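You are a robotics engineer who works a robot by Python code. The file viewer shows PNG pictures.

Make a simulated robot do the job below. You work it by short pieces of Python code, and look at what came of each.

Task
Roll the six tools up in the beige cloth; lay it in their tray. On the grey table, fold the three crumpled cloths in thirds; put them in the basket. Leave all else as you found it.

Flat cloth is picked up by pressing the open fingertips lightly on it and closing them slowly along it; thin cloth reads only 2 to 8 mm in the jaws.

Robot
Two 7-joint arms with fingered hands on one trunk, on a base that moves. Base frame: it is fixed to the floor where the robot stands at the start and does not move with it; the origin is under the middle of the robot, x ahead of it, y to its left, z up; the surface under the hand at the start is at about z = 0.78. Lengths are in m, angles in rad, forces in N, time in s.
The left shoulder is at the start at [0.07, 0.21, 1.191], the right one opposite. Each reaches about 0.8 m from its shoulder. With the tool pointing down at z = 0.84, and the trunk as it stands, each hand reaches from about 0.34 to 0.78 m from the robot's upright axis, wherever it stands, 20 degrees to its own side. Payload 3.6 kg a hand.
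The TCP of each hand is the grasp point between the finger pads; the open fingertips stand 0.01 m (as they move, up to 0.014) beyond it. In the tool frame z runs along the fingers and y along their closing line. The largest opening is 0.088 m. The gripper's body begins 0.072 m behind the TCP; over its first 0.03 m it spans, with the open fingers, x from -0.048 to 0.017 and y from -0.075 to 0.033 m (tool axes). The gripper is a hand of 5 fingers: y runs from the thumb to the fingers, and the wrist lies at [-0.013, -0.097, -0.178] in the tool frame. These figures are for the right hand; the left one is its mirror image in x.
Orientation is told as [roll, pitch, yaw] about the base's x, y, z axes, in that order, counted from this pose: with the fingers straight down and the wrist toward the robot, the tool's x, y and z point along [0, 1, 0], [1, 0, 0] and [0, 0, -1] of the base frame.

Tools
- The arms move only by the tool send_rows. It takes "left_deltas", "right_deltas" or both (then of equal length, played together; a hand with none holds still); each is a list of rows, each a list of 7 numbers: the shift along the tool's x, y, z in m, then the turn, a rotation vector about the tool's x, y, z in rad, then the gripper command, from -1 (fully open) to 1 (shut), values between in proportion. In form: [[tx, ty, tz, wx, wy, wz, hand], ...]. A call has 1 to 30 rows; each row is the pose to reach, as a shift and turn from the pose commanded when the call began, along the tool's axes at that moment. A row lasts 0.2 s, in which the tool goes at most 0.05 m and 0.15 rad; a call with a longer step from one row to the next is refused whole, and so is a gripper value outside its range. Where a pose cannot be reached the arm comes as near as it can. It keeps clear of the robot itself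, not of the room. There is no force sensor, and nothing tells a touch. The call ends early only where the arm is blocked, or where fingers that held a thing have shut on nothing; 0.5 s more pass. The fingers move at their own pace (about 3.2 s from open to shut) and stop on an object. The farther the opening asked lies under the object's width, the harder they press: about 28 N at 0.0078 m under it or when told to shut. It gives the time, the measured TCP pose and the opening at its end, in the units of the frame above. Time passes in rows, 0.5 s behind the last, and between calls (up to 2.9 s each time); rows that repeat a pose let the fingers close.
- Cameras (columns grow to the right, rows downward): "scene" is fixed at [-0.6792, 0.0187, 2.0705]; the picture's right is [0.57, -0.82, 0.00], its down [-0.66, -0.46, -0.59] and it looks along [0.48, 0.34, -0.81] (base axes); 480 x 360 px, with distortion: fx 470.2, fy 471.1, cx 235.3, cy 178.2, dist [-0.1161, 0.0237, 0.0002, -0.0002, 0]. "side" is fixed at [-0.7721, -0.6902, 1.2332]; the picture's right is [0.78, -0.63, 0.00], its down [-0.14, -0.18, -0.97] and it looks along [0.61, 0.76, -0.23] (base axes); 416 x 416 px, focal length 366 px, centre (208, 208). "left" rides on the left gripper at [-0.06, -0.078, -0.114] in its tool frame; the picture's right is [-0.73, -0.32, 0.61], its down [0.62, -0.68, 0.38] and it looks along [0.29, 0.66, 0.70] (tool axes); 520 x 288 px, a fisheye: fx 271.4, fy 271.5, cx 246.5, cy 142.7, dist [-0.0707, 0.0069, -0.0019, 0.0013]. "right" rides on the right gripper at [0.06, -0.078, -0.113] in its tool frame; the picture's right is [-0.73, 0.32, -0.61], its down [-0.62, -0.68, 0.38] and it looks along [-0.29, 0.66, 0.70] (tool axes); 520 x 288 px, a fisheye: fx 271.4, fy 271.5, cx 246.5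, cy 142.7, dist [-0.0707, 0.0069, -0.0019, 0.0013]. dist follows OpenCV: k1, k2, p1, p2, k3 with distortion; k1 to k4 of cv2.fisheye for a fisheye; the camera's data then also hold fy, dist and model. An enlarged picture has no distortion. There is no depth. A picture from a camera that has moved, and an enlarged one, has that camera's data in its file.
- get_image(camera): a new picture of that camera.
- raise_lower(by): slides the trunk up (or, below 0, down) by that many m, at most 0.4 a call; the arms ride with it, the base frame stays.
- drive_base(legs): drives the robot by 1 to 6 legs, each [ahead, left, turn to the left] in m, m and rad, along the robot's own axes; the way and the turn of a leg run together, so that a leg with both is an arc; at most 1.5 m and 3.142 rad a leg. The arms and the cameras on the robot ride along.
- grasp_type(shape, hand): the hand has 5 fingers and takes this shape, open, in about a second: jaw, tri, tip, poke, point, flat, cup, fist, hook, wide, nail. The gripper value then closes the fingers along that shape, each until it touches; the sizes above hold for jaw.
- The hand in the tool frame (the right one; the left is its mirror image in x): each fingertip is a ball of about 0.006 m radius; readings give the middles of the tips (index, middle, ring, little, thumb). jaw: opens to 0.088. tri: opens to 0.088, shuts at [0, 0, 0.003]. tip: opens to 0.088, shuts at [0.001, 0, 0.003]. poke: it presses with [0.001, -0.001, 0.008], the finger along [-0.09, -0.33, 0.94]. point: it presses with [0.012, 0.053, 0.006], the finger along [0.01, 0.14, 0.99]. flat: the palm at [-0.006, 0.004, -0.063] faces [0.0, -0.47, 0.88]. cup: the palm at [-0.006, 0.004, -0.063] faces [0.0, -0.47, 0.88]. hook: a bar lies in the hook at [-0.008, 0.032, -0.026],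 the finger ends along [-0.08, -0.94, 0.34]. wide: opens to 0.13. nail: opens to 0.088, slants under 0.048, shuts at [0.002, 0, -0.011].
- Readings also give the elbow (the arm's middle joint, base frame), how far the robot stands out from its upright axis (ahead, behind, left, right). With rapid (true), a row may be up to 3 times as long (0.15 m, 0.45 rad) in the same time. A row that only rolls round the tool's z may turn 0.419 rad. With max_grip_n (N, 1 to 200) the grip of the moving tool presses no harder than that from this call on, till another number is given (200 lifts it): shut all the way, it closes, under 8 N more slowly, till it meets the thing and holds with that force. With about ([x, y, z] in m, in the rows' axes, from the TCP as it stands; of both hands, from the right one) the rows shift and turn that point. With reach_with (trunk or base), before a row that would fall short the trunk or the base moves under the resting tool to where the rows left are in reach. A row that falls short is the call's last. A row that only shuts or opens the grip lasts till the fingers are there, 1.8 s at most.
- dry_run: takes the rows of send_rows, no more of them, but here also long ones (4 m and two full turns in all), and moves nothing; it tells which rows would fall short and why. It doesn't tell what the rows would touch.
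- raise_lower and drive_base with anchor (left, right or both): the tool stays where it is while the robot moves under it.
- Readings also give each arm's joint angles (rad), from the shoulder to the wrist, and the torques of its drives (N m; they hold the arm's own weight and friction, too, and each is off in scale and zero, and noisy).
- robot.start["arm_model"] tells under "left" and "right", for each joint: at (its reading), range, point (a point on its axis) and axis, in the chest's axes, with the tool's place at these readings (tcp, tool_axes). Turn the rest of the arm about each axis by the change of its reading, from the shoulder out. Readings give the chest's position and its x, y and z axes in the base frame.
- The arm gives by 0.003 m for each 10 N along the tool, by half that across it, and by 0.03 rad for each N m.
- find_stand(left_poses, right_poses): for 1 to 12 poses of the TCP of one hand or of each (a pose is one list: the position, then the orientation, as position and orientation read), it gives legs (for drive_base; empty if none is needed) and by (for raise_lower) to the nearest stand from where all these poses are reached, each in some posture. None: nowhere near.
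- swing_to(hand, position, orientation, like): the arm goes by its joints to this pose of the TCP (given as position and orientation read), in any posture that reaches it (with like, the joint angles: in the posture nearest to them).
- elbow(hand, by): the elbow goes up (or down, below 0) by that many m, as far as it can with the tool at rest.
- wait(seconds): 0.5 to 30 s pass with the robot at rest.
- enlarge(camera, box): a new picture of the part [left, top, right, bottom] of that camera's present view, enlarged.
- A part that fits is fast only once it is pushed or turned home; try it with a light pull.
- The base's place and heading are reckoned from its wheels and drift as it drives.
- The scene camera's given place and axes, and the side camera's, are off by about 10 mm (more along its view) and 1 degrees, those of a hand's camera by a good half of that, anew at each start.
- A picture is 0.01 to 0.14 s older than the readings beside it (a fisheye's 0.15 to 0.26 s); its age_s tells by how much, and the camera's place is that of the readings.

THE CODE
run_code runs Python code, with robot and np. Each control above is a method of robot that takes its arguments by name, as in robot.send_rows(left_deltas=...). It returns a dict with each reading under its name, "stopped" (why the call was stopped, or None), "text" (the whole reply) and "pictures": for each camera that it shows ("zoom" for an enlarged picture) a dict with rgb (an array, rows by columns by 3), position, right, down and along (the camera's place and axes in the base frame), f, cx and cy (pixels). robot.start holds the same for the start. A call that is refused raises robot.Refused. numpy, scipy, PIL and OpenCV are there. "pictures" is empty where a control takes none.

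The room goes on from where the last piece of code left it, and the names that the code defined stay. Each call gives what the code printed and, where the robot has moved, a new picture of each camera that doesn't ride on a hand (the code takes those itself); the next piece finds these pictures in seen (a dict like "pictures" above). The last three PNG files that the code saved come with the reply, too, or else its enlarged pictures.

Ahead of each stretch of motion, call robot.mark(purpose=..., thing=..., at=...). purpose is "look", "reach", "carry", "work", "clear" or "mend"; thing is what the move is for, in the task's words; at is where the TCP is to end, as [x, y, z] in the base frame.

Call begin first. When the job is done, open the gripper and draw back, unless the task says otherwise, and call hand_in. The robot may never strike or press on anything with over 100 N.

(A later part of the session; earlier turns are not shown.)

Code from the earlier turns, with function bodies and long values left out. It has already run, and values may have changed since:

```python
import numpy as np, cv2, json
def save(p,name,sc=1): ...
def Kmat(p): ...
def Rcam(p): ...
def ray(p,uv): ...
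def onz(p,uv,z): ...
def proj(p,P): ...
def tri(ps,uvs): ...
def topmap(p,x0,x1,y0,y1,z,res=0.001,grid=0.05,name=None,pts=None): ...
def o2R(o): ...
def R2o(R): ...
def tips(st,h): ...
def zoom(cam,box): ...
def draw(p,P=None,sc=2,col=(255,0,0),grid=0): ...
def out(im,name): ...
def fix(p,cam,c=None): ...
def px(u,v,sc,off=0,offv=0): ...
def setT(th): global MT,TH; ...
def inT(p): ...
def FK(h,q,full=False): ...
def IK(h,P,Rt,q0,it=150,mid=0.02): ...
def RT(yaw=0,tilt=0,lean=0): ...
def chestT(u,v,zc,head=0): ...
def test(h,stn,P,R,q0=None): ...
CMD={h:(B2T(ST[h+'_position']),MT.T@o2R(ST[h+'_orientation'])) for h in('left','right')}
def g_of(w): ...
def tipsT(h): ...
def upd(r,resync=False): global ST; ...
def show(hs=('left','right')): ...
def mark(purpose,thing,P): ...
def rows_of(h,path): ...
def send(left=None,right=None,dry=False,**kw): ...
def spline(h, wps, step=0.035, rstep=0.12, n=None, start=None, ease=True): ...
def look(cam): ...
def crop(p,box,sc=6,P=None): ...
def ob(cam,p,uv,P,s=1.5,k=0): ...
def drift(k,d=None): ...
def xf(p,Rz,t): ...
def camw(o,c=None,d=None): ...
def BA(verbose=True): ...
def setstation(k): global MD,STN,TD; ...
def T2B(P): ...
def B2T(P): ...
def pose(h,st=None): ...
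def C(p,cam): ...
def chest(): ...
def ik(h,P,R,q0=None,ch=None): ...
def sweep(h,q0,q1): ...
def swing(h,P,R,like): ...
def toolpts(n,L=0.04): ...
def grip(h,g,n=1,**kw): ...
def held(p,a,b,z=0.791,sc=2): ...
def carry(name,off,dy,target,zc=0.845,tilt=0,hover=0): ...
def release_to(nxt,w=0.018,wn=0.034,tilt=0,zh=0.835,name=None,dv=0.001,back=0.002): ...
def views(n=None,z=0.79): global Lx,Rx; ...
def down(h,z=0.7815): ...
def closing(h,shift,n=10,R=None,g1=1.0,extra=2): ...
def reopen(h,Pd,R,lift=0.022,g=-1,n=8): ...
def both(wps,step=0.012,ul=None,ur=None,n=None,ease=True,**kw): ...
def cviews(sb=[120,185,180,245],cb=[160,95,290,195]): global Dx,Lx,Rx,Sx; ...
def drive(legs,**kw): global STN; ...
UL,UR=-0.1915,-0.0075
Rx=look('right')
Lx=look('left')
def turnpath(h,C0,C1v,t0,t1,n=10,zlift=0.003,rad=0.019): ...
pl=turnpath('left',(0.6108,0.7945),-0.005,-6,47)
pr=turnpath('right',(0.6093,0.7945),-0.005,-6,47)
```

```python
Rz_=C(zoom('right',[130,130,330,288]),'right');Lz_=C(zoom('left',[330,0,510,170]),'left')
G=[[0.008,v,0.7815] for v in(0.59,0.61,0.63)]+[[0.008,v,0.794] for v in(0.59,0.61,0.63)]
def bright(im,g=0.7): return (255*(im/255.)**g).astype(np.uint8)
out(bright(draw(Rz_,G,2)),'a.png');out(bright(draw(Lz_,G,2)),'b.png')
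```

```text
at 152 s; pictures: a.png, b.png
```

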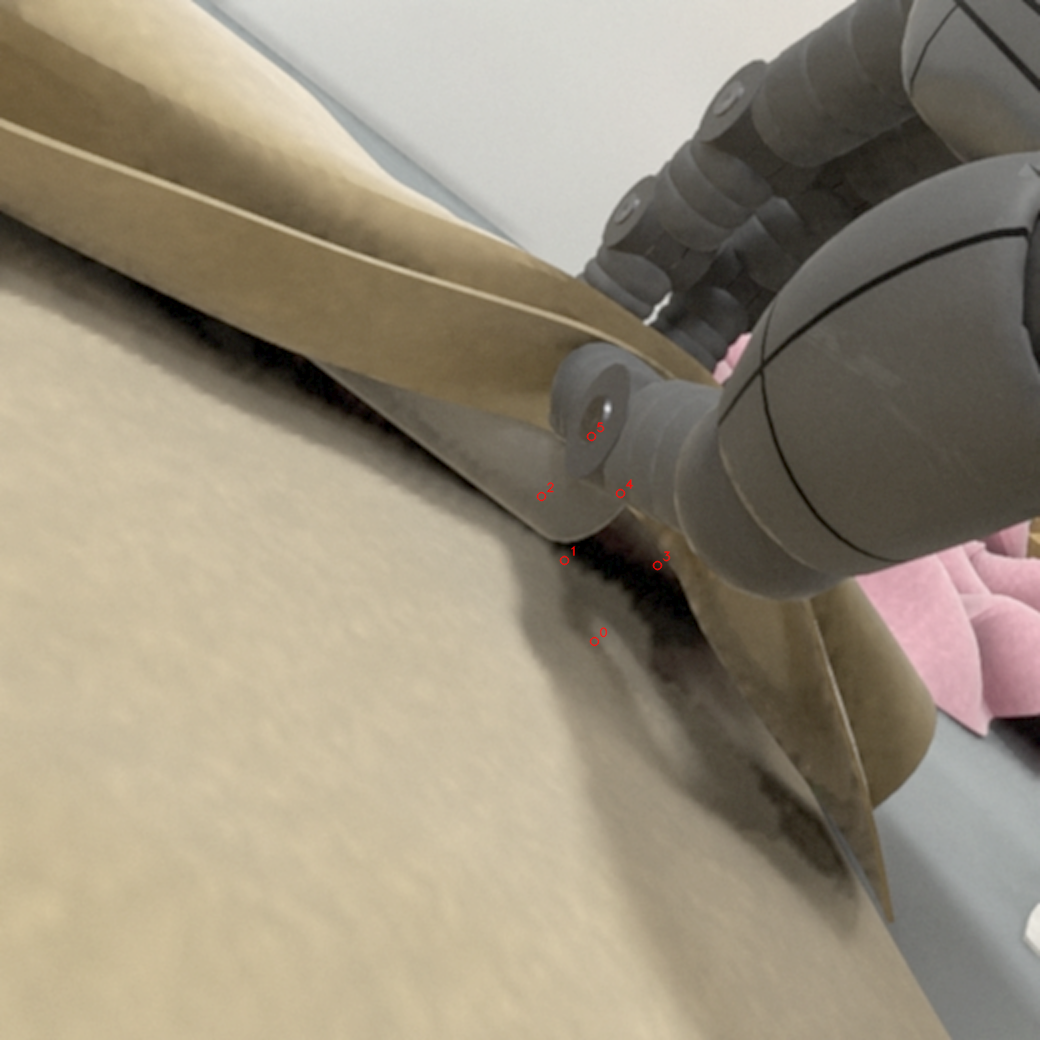

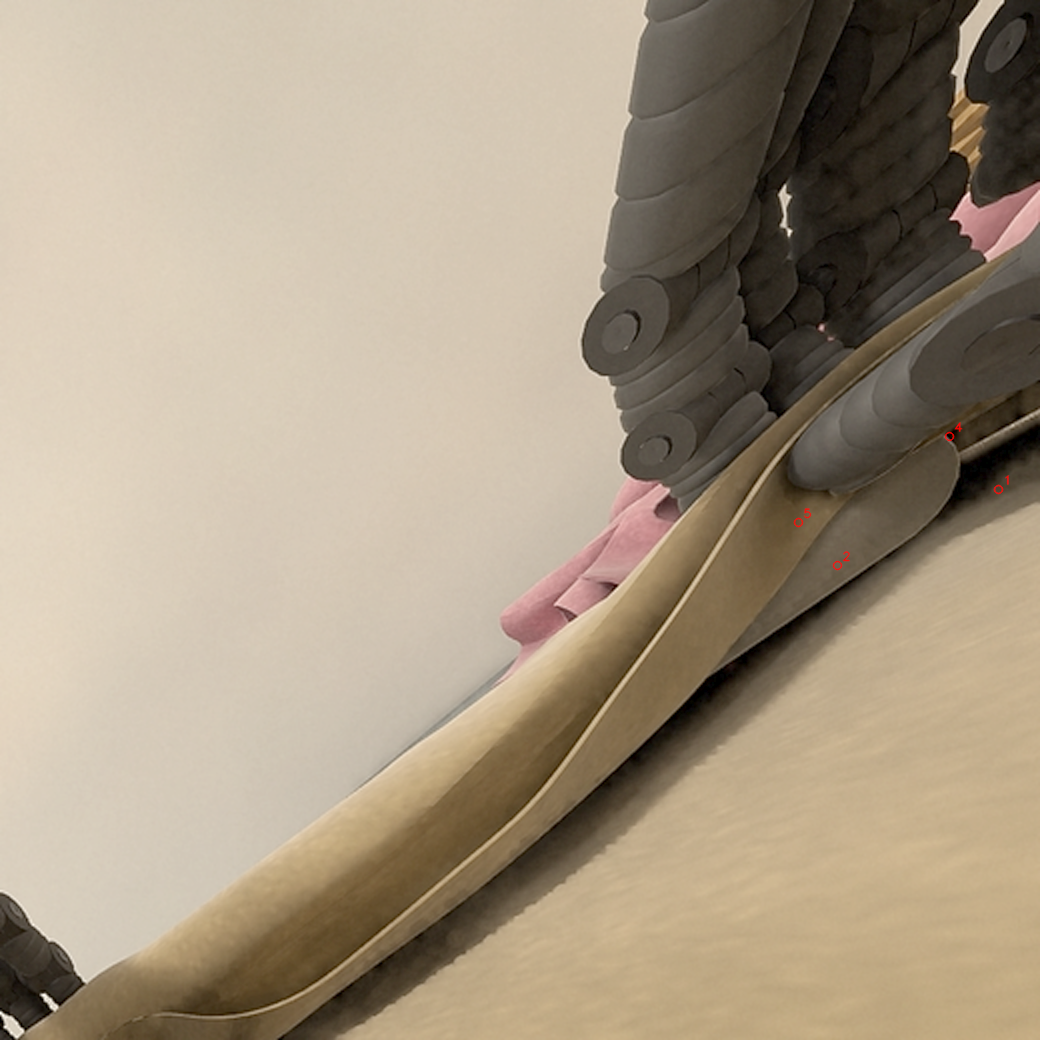

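```python
mark('clear','beige cloth, tucked',[UL,0.575,0.86])
def bythumb(h,thumb,t,w):
    R=RT(0,t);return (np.array(thumb)-R@np.array([0,-(w/2+0.0065),0.002]),R,g_of(w))
Tl=tipsT('left')[4];Tr=tipsT('right')[4]
pl=[bythumb('left',[UL,0.5915,0.7905],46,0.028),bythumb('left',[UL,0.588,0.790],45,0.034),bythumb('left',[UL,0.583,0.790],44,0.040),bythumb('left',[UL,0.577,0.790],43,0.044),bythumb('left',[UL,0.570,0.790],42,0.046)]
pl=[(P,R,g) for P,R,g in pl]
P,R=CMD['right']
pr=[(P+[0,-0.004,-0.002],R,1.0),(P+[0,-0.008,-0.005],R,1.0),bythumb('right',[UR,0.588,0.796],46,0.014),bythumb('right',[UR,0.583,0.793],45,0.024),bythumb('right',[UR,0.574,0.791],43,0.036)]
for h,p,u in(('left',pl,UL),('right',pr,UR)):
    p+=spline(h,[bythumb(h,[u,0.553,0.792],40,0.05),([u,0.56,0.86],RT(0,28),g_of(0.06))],start=p[-1],n=8)
send(pl,pr);show()
cviews(sb=[135,195,215,255],cb=[185,115,305,205])
```

```text
left [-0.1904  0.5598  0.8596] err mm [ 1.1 -0.2 -0.4] deg [ 0.1 -0.2 -0.1] w 0.0585 q [0.298, 0.337, -0.703, 1.871, -0.361, -1.047, 0.894] tq [7.13, 1.52, 1.46, 5.34, -0.32, 0.43, -0.08] elb [-0.4   0.18  0.91]
right [-0.0084  0.5601  0.8603] err mm [-0.9  0.1  0.3] deg [0.1 0.  0. ] w 0.0614 q [0.539, 0.555, -1.035, 1.888, -0.295, -1.157, 1.23] tq [7.33, 1.19, 2.4, 6.56, -0.59, 0.12, -0.05] elb [0.25 0.23 0.96]
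t 154.9 chest [-0.1    0.003  1.19 ] stopped None
at 155 s; pictures: scene, side, a.png, b.png
```

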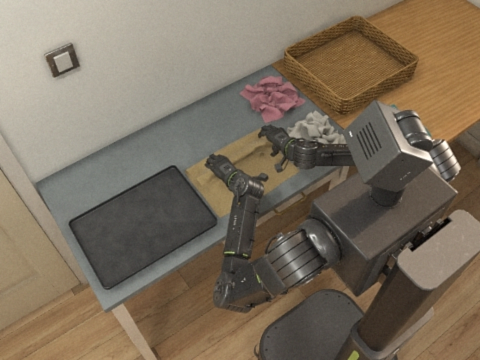

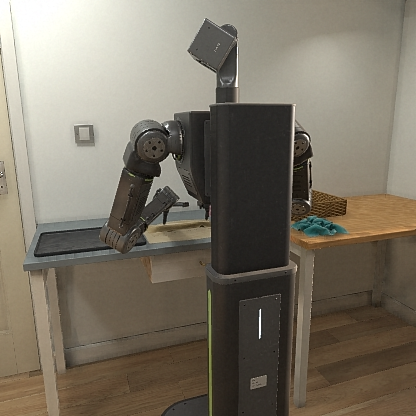

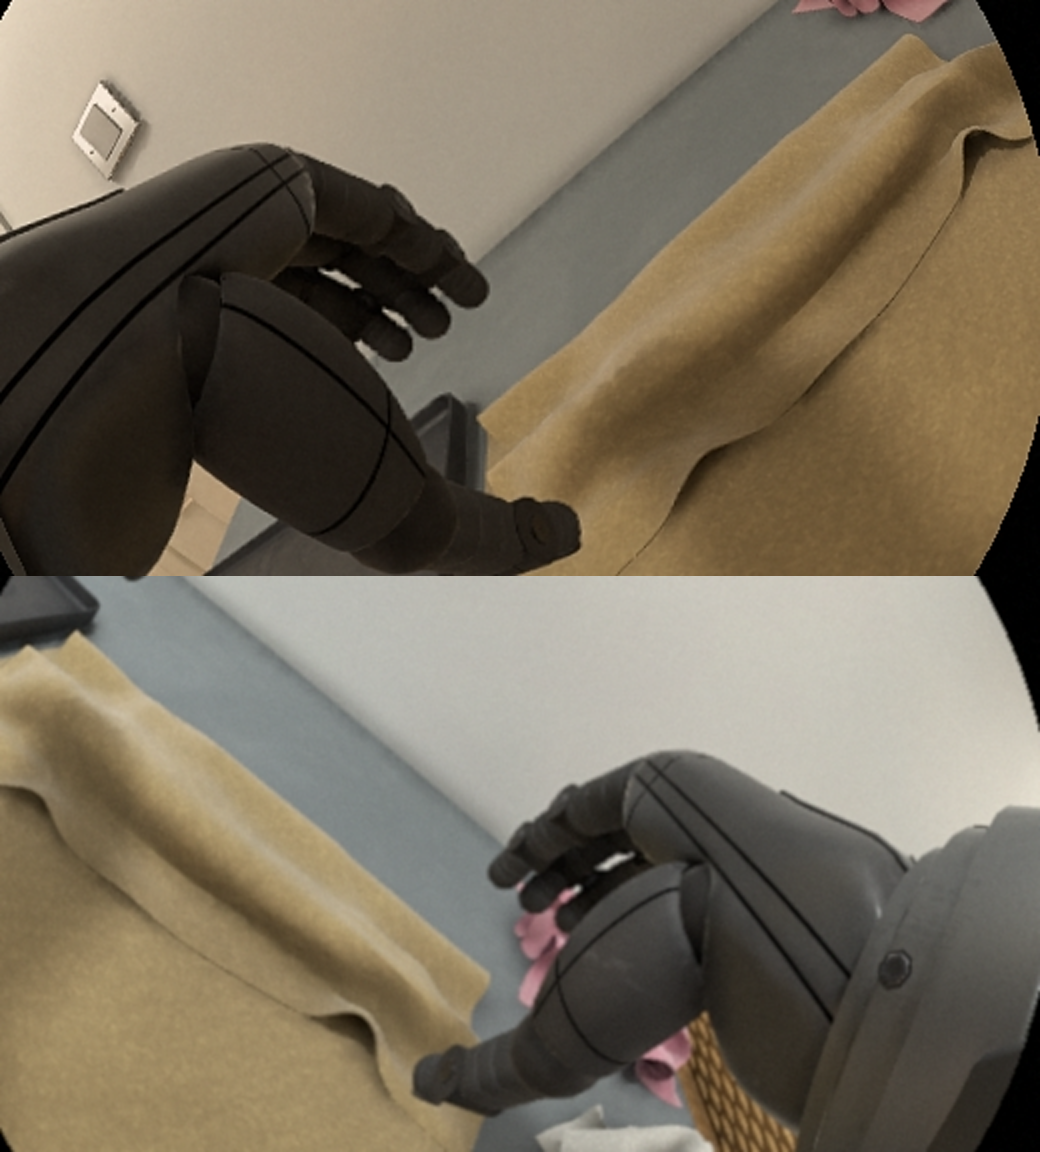

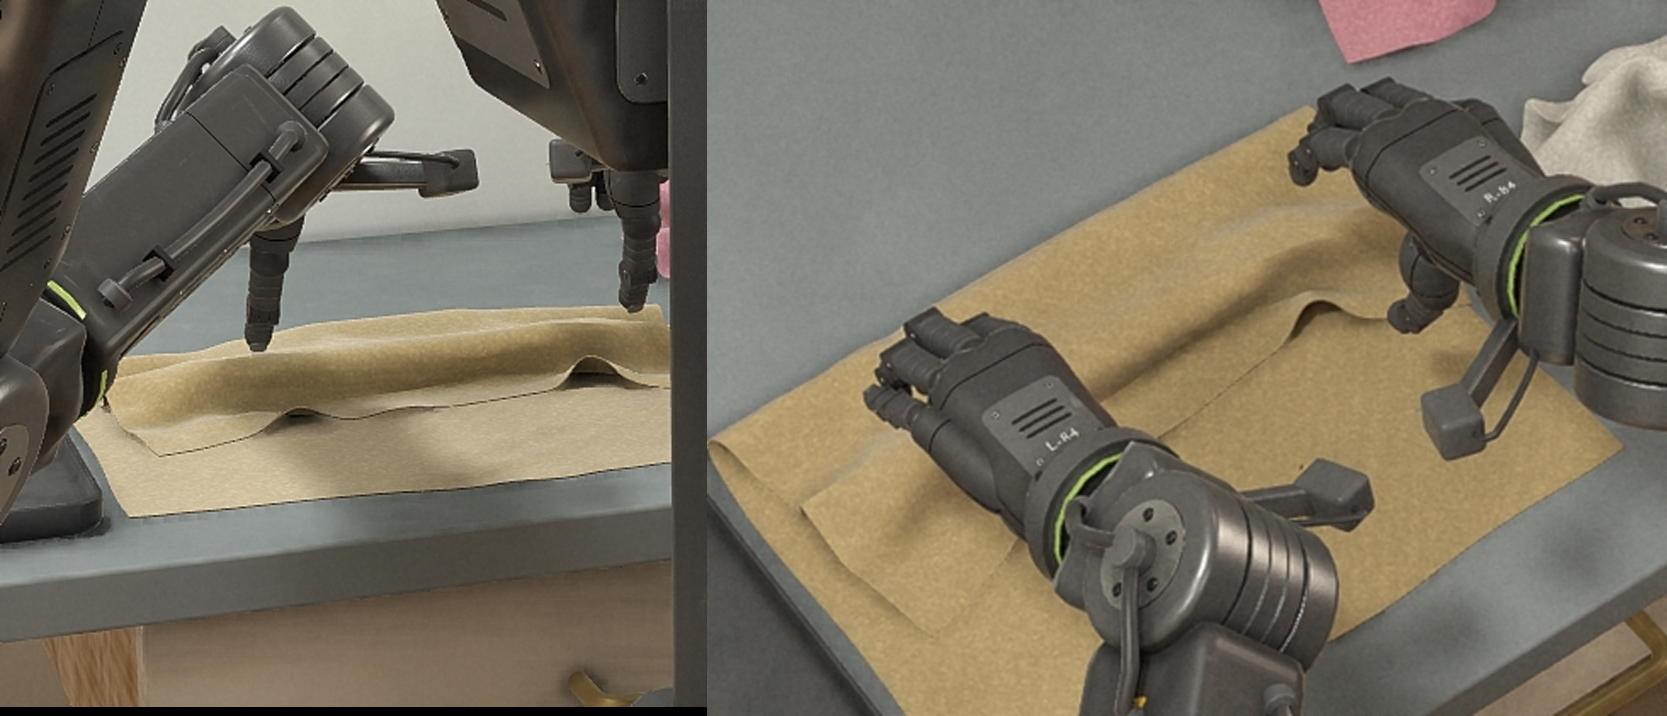

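```python
a=topmap(Lx,-0.28,0.08,0.52,0.72,0.80,res=0.0005,grid=0.02);b=topmap(Rx,-0.28,0.08,0.52,0.72,0.80,res=0.0005,grid=0.02)
c=topmap(Sx,-0.28,0.08,0.52,0.72,0.80,res=0.0005,grid=0.02);d=topmap(Sx,-0.28,0.08,0.52,0.72,0.783,res=0.0005,grid=0.02)
def contrast(im,k=2.0):
    m=np.array([150,120,70]);return np.clip((im.astype(float)-m)*k+m,0,255).astype(np.uint8)
out(np.vstack([np.hstack([contrast(a),contrast(b,1.5)]),np.hstack([contrast(c),contrast(d)])]),'a.png')
```

```text
at 155 s; pictures: a.png
```

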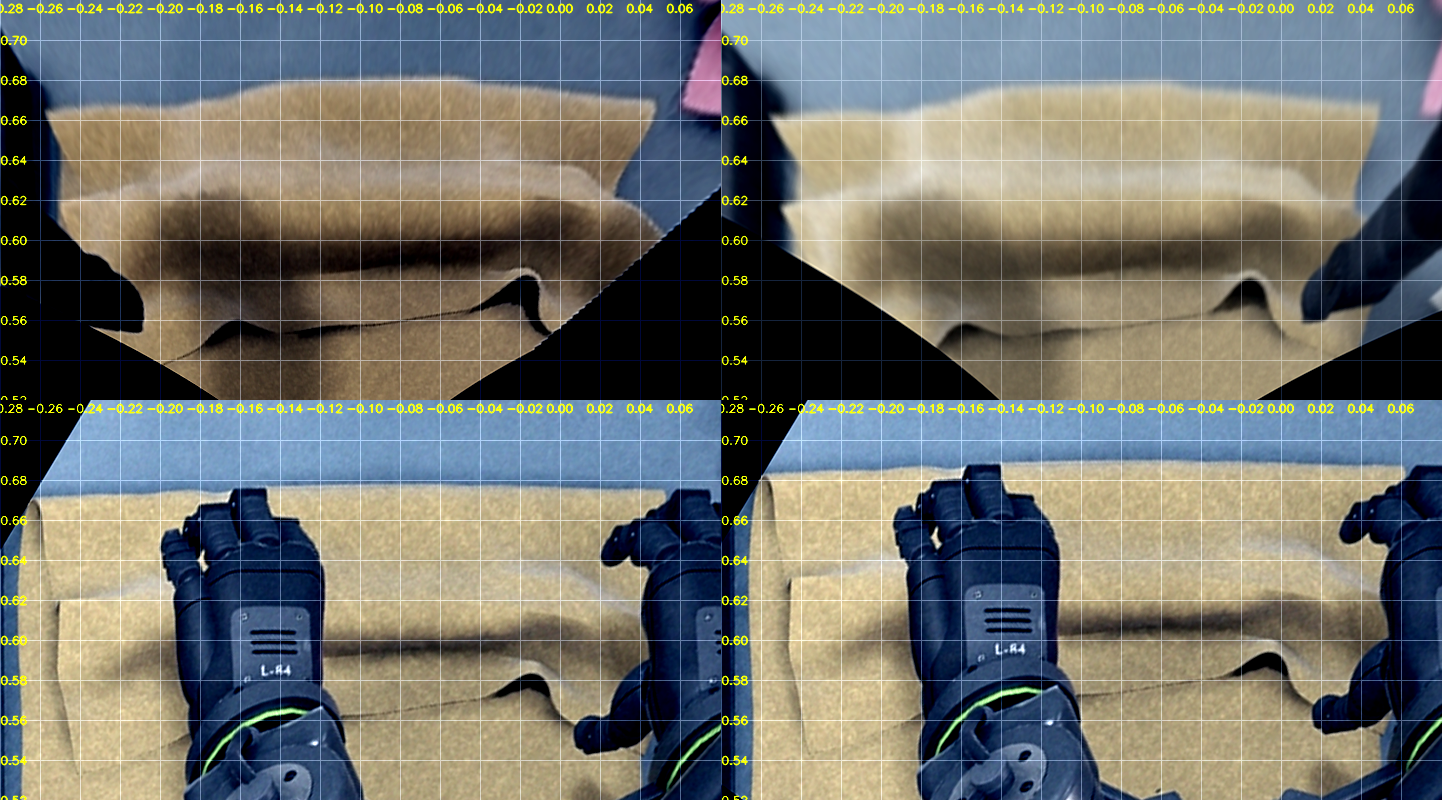

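```python
UL,UR=-0.194,-0.012
mark('mend','rolling tool through the beige cloth',[UL,0.61,0.7935])
pl=spline('left',[([UL,0.604,0.84],RT(0,6),g_of(0.045)),([UL,0.610,0.812],RT(0,2)),([UL,0.610,0.7935],RT(0,1))],step=0.012)
pr=spline('right',[([UR,0.612,0.84],RT(0,6),g_of(0.045)),([UR,0.619,0.812],RT(0,2)),([UR,0.619,0.7935],RT(0,1))],n=len(pl))
send(pl,pr);show()
send(closing('left',[0,0.001,0],n=5,extra=1),closing('right',[0,0.0,0],n=5,extra=1),max_grip_n=10);show();print(tipsT('left').round(4),tipsT('right').round(4))
cviews(sb=[135,195,215,255],cb=[185,115,305,205])
```

```text
left [-0.1932  0.6095  0.793 ] err mm [ 0.8 -0.5 -0.5] deg [0.3 0.1 0. ] w 0.0455 q [0.621, 0.236, -0.744, 1.361, 0.154, -1.166, 0.693] tq [9.95, 1.19, 1.65, 4.18, -0.1, 0.37, -0.1] elb [-0.37  0.26  0.96]
right [-0.0127  0.6195  0.7951] err mm [-0.7  0.5  1.6] deg [ 0.2 -0.1  0. ] w 0.0451 q [0.782, 0.347, -1.012, 1.328, 0.307, -1.117, 0.892] tq [9.48, -0.38, 1.5, 5.03, -0.18, 0.09, -0.01] elb [0.19 0.29 0.99]
t 157.6 chest [-0.1    0.003  1.19 ] stopped None
left [-0.1939  0.6108  0.7932] err mm [ 0.1 -0.2 -0.3] deg [0.3 0.1 0.2] w 0.0237 q [0.623, 0.236, -0.742, 1.358, 0.155, -1.164, 0.693] tq [9.4, -0.52, 1.68, 4.68, 0.04, 0.39, -0.07] elb [-0.37  0.26  0.96]
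right [-0.0124  0.6194  0.7935] err mm [-0.4  0.4  0. ] deg [ 0.1 -0.2  0. ] w 0.0274 q [0.782, 0.347, -1.012, 1.328, 0.307, -1.115, 0.89] tq [10.28, -0.55, 2.26, 5.94, -0.36, 0.29, 0.01] elb [0.19 0.29 0.99]
t 159.5 chest [-0.1    0.004  1.19 ] stopped None
[[-0.1885  0.6297  0.7914]
 [-0.2026  0.6306  0.791 ]
 [-0.2167  0.6239  0.793 ]
 [-0.2302  0.6239  0.804 ]
 [-0.1927  0.5946  0.7907]] [[-0.0169  0.6372  0.7905]
 [-0.003   0.6387  0.7905]
 [ 0.0104  0.6366  0.793 ]
 [ 0.0228  0.6348  0.8041]
 [-0.0125  0.5993  0.7911]]
at 160 s; pictures: scene, side, a.png, b.png
```

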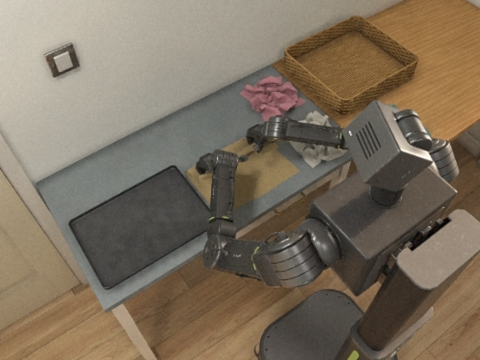

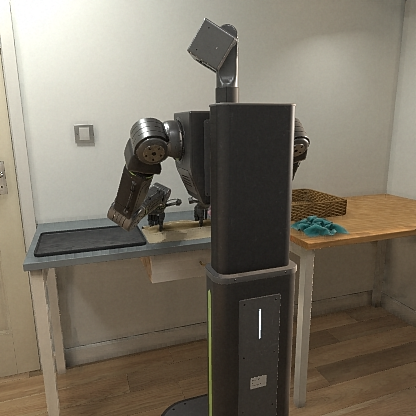

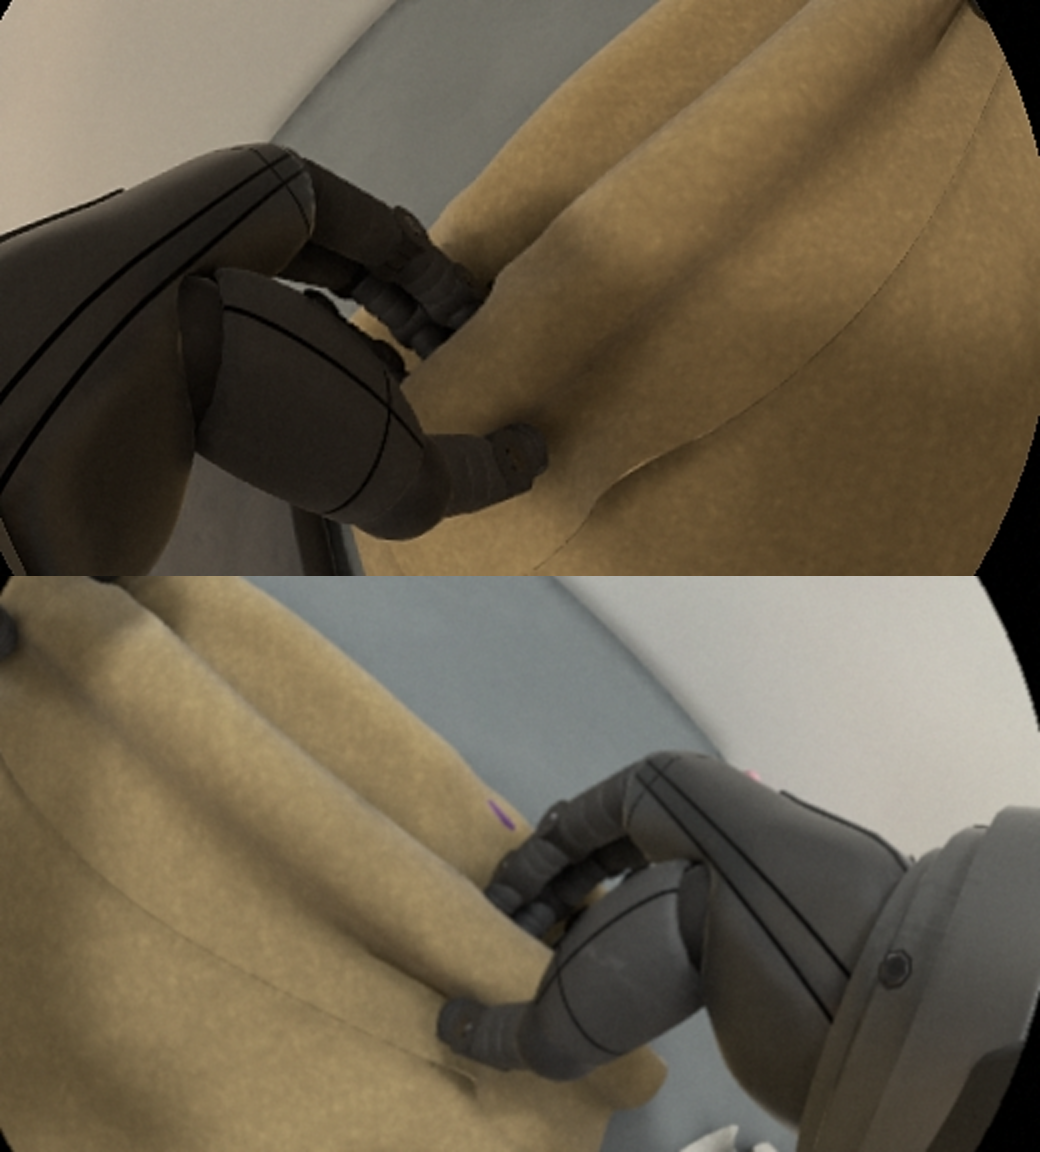

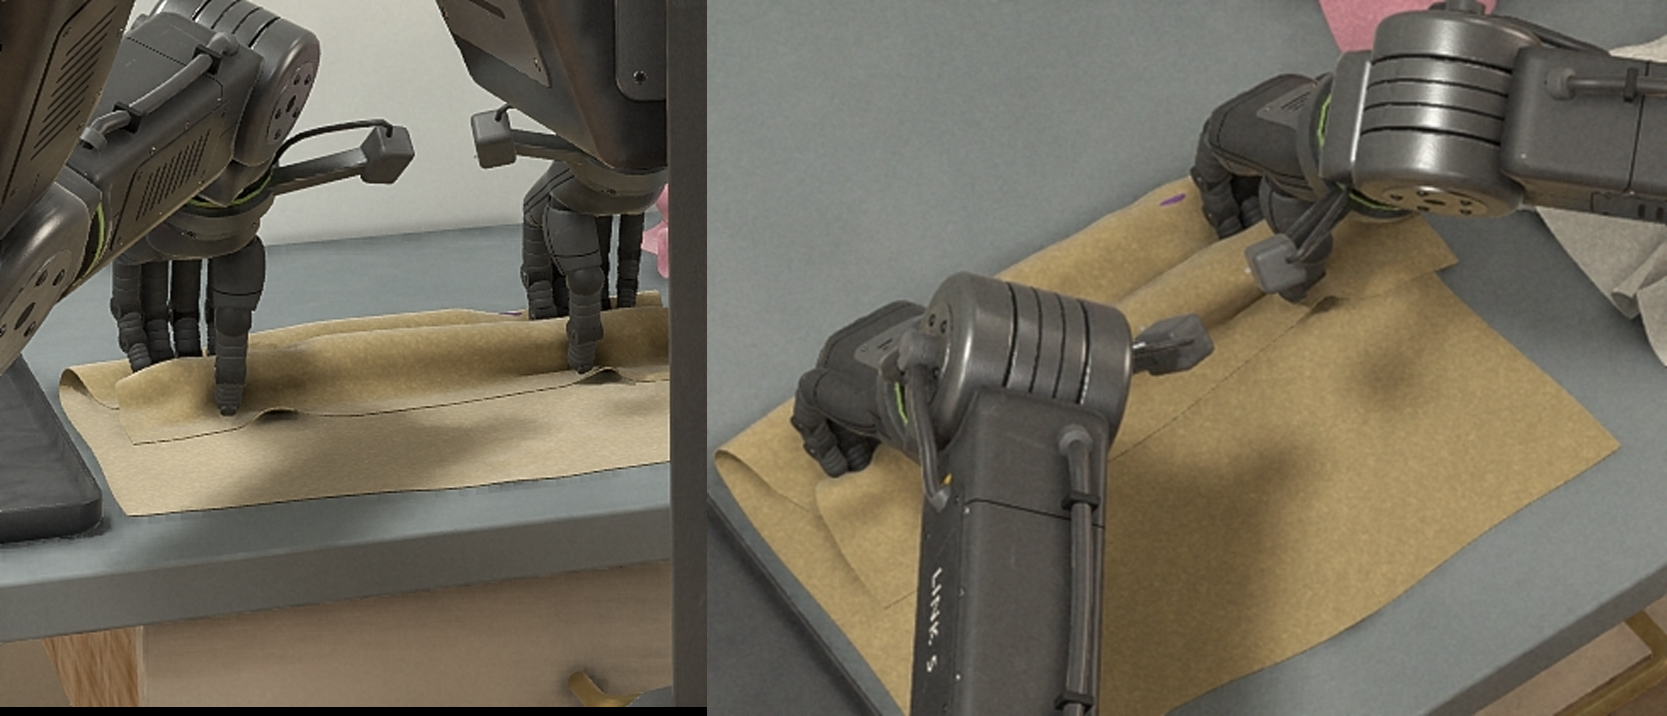

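```python
mark('work','tuck the edge of the beige cloth under the tools',[UL,0.603,0.805])
OFF={h:CMD[h][1].T@(np.array([CMD[h][0][0],v,0.7945])-CMD[h][0]) for h,v in(('left',0.6122),('right',0.6185))}
def pinpose(h,v,z,t):
    R=RT(0,t);return (np.array([UL if h=='left' else UR,v,z])-R@OFF[h],R,1.0)
def pinmove(W,step=0.006,**kw):
    pl=spline('left',[pinpose('left',v-d,z,t) for v,d,z,t in W],step=step,rstep=0.09)
    pr=spline('right',[pinpose('right',v+d,z,t) for v,d,z,t in W],n=len(pl))
    return send(pl,pr,**kw)
pinmove([(0.618,0.003,0.810,6),(0.624,0.0015,0.826,25),(0.624,0.001,0.828,40)]);show();print(tipsT('left').round(4),tipsT('right').round(4))
cviews(sb=[135,195,215,255],cb=[185,115,305,205])
```

```text
left [-0.1933  0.6223  0.8259] err mm [ 0.7 -0.4 -0.6] deg [-0.2  0.1  0. ] w 0.0229 q [0.335, 0.243, -0.681, 1.508, -0.735, -0.684, 1.185] tq [7.37, -0.44, 1.37, 6.05, -0.32, 0.48, 0.0] elb [-0.37  0.19  0.91]
right [-0.0121  0.6264  0.827 ] err mm [-0.1  0.3 -0.5] deg [-0.1 -0.3  0. ] w 0.0041 q [0.52, 0.405, -0.995, 1.508, -0.681, -0.857, 1.457] tq [8.13, -0.61, 1.79, 6.88, -0.66, 0.25, 0.12] elb [0.21 0.23 0.95]
t 162.6 chest [-0.1    0.003  1.19 ] stopped None
[[-0.1883  0.6375  0.8348]
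 [-0.202   0.6391  0.8365]
 [-0.2161  0.6326  0.8339]
 [-0.2296  0.6259  0.8425]
 [-0.194   0.6118  0.8138]] [[-0.0192  0.6328  0.828 ]
 [-0.0023  0.6338  0.8261]
 [ 0.0119  0.6287  0.8262]
 [ 0.0241  0.6197  0.8357]
 [-0.0143  0.6049  0.8043]]
at 163 s; pictures: scene, side, a.png, b.png
```

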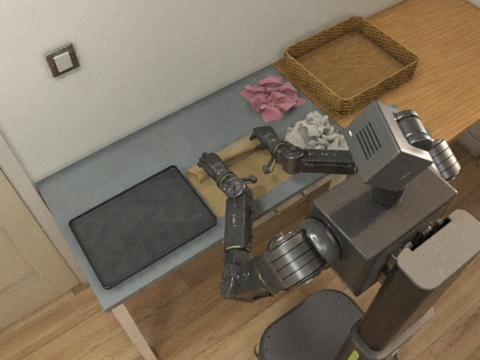

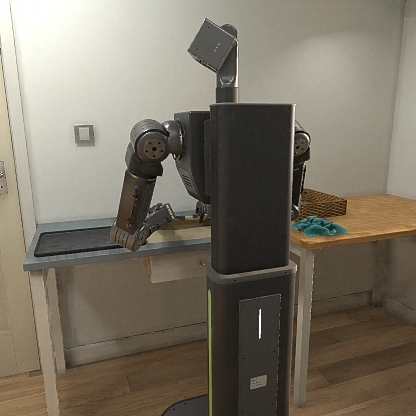

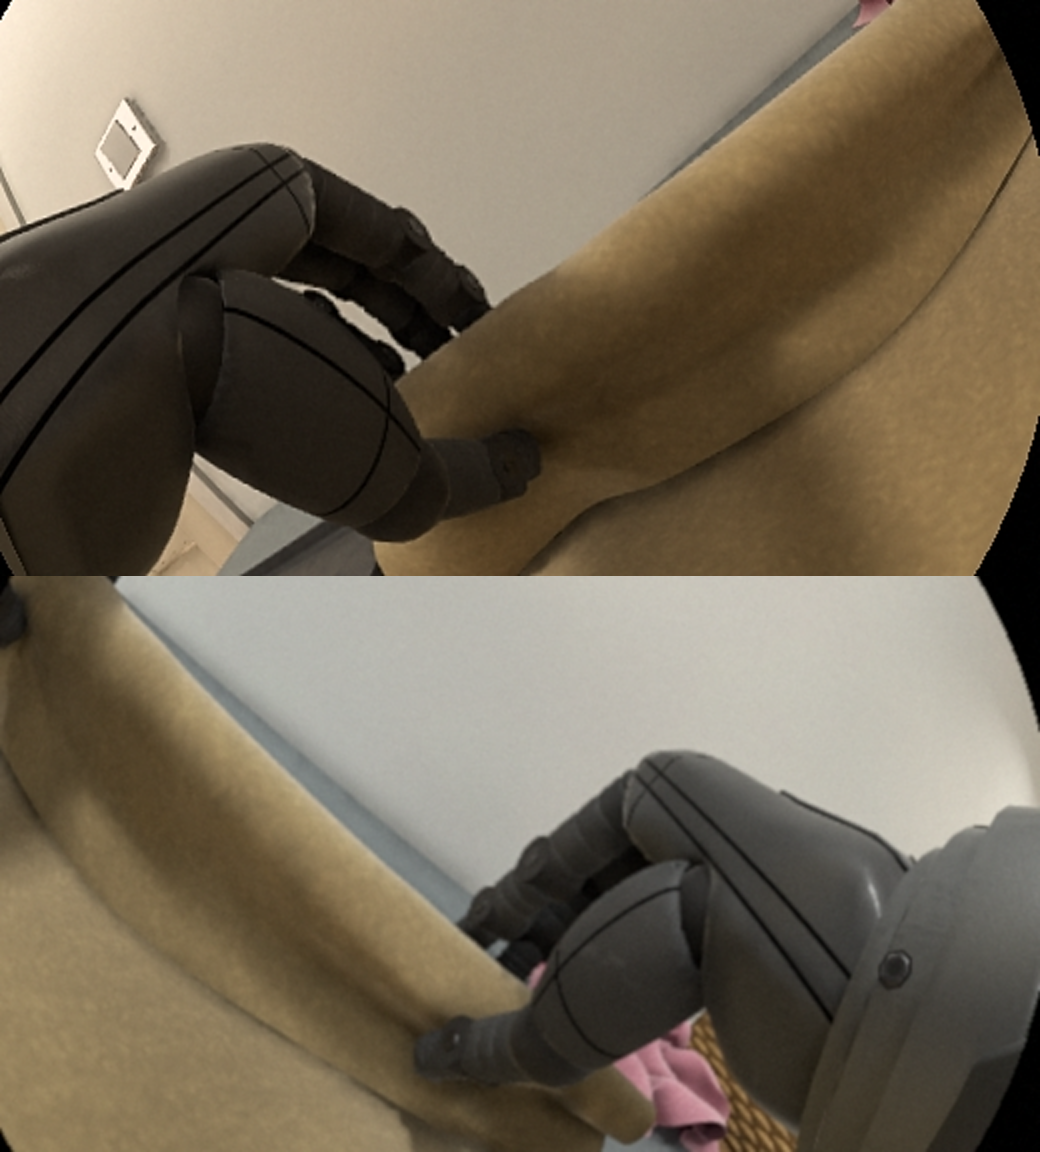

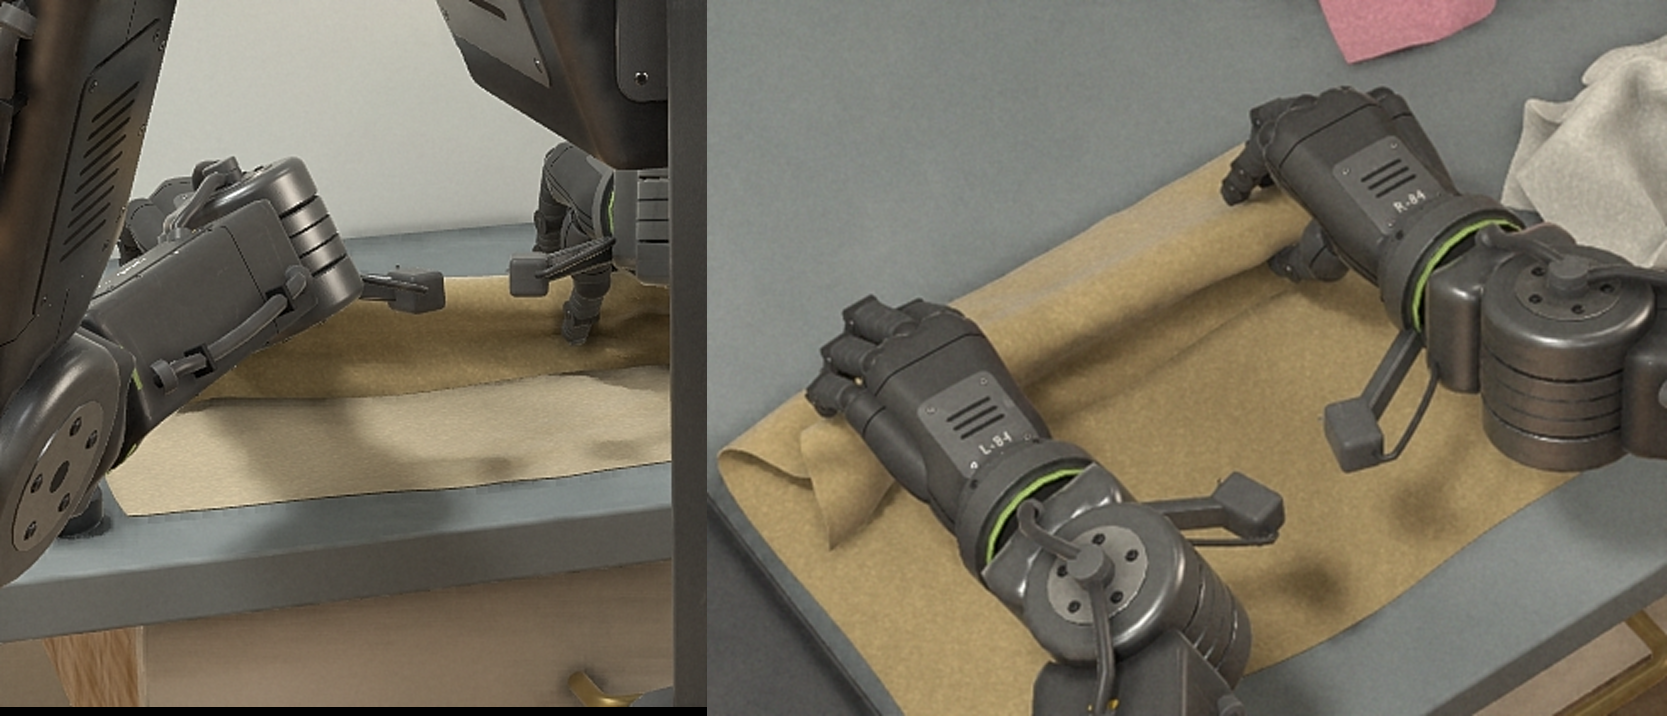

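```python
pinmove([(0.634,0.001,0.840,45)]);show();print(tipsT('left').round(4),tipsT('right').round(4))
cviews(sb=[135,195,215,255],cb=[185,115,305,205])
G=[[u,v,0.7815] for u in(-0.15,-0.1,-0.05) for v in(0.60,0.62,0.64)]
out(np.vstack([bright(draw(Lx,G)),bright(draw(Rx,G))]),'a.png')
```

```text
left [-0.1935  0.6324  0.8381] err mm [ 0.5 -0.5 -0.3] deg [-0.2  0.  -0.1] w 0.0229 q [0.339, 0.227, -0.665, 1.477, -0.888, -0.632, 1.3] tq [8.02, -0.47, 0.96, 5.69, -0.35, 0.35, -0.04] elb [-0.36  0.19  0.91]
right [-0.0123  0.6363  0.84  ] err mm [-0.3  0.3  0.4] deg [-0.1  0.1  0.1] w 0.0041 q [0.517, 0.389, -0.979, 1.478, -0.81, -0.826, 1.541] tq [8.25, -0.11, 2.04, 7.48, -0.64, 0.16, 0.12] elb [0.2  0.23 0.94]
t 164.1 chest [-0.1    0.003  1.19 ] stopped None
[[-0.1885  0.6467  0.8483]
 [-0.2022  0.6482  0.8501]
 [-0.2163  0.642   0.847 ]
 [-0.2298  0.6346  0.8549]
 [-0.1942  0.623   0.8251]] [[-0.0195  0.6426  0.8416]
 [-0.0026  0.6438  0.8397]
 [ 0.0116  0.6388  0.8393]
 [ 0.0239  0.629   0.8479]
 [-0.0139  0.6166  0.8146]]
at 164 s; pictures: scene, side, b.png, a.png
```

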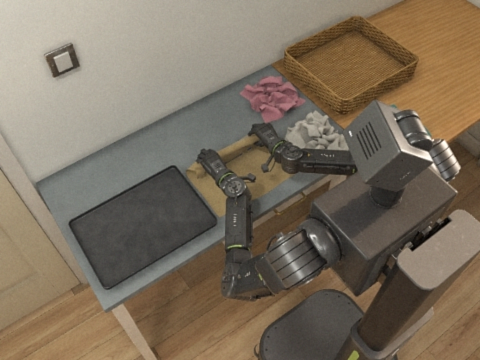

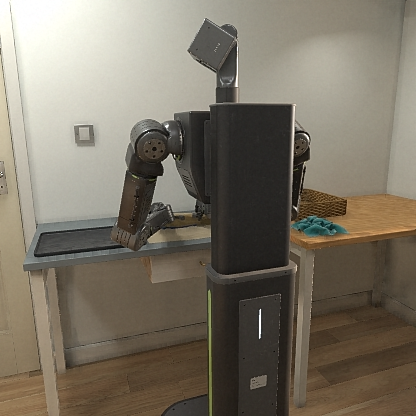

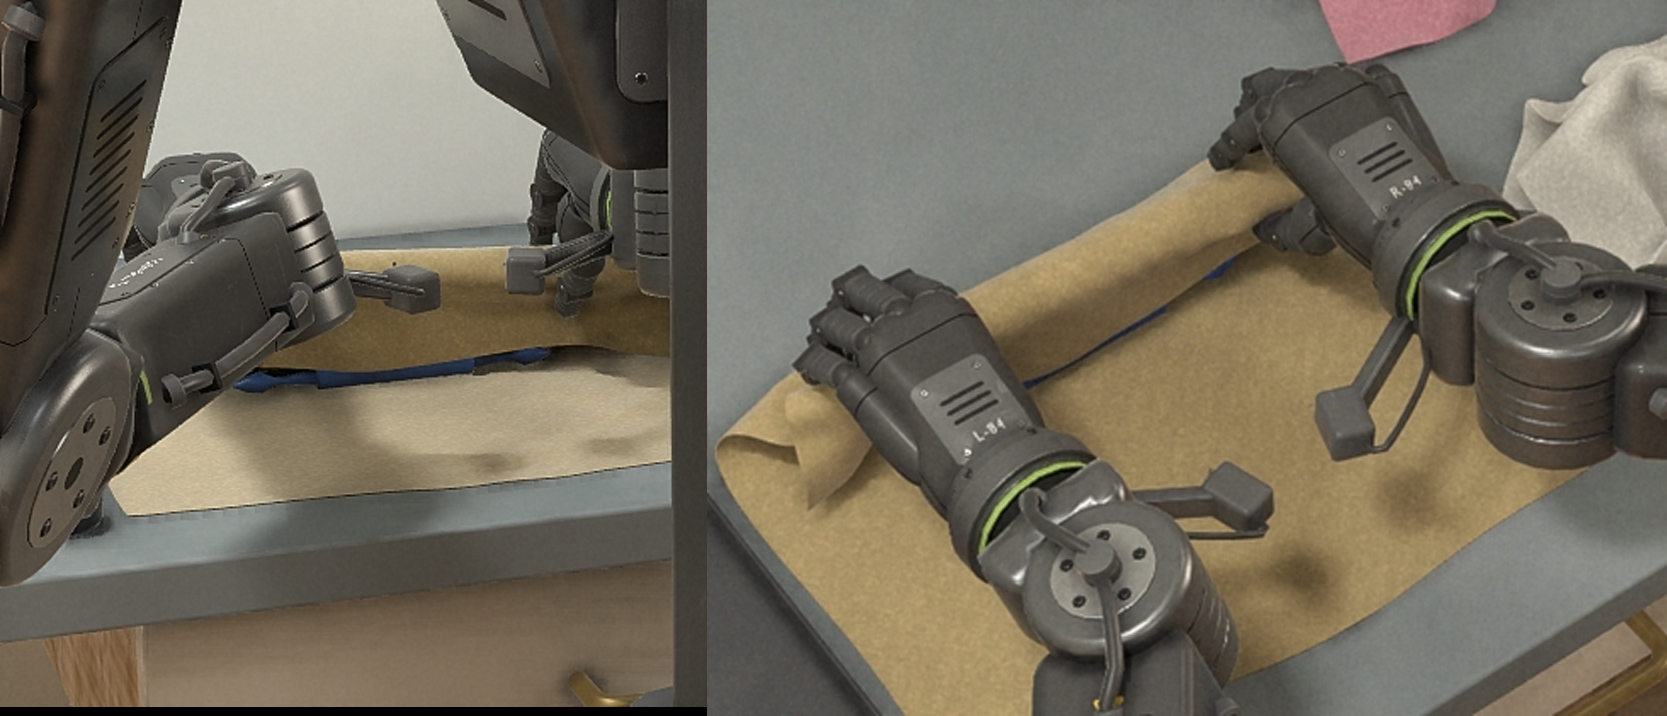

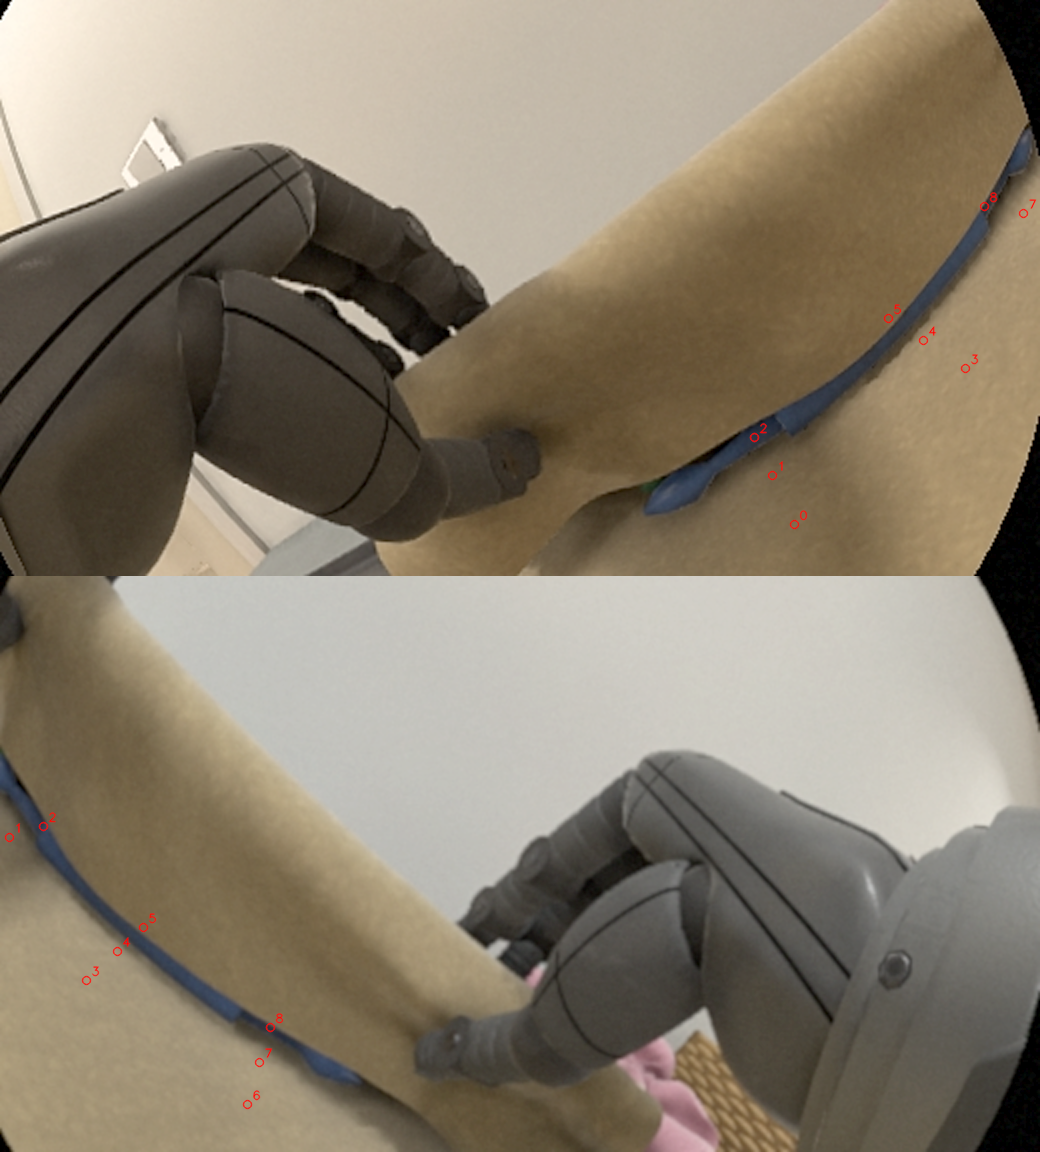

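```python
def shift(dl,dr,t=None,step=0.006,g=None,**kw):
    dl=np.atleast_2d(dl);dr=np.atleast_2d(dr)
    R=None if t is None else RT(0,t)
    pl=spline('left',[(CMD['left'][0]+[0,*d],R,g) for d in dl],step=step)
    pr=spline('right',[(CMD['right'][0]+[0,*d],R,g) for d in dr],n=len(pl))
    return send(pl,pr,**kw)
shift([[0.004,0.005],[0.014,0.006],[0.014,-0.003]],[[0.006,0.010],[0.019,0.014],[0.019,0.006]],t=47);show();print(tipsT('left').round(4),tipsT('right').round(4))
cviews(sb=[135,195,215,255],cb=[185,115,305,205])
out(np.vstack([bright(draw(Lx,G)),bright(draw(Rx,G))]),'a.png')
```

```text
left [-0.1938  0.6465  0.835 ] err mm [ 0.2 -0.3 -0.4] deg [-0.1 -0.2  0.1] w 0.0229 q [0.358, 0.19, -0.641, 1.388, -1.014, -0.571, 1.407] tq [7.5, -0.81, 0.65, 5.13, -0.3, 0.47, -0.05] elb [-0.35  0.2   0.91]
right [-0.0127  0.6553  0.846 ] err mm [-0.7  0.3  0.4] deg [-0.   0.1  0.2] w 0.0037 q [0.546, 0.358, -0.963, 1.4, -0.871, -0.78, 1.592] tq [8.82, -1.05, 1.66, 7.27, -0.59, 0.09, 0.16] elb [0.19 0.24 0.95]
t 166.2 chest [-0.1    0.004  1.19 ] stopped None
[[-0.1889  0.6605  0.8457]
 [-0.2026  0.6619  0.8475]
 [-0.2166  0.6551  0.8431]
 [-0.2302  0.648   0.8518]
 [-0.1942  0.637   0.8224]] [[-0.0192  0.6603  0.8455]
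 [-0.0029  0.6629  0.846 ]
 [ 0.0112  0.6574  0.8458]
 [ 0.0236  0.6479  0.8536]
 [-0.0124  0.637   0.821 ]]
at 166 s; pictures: scene, side, b.png, a.png
```

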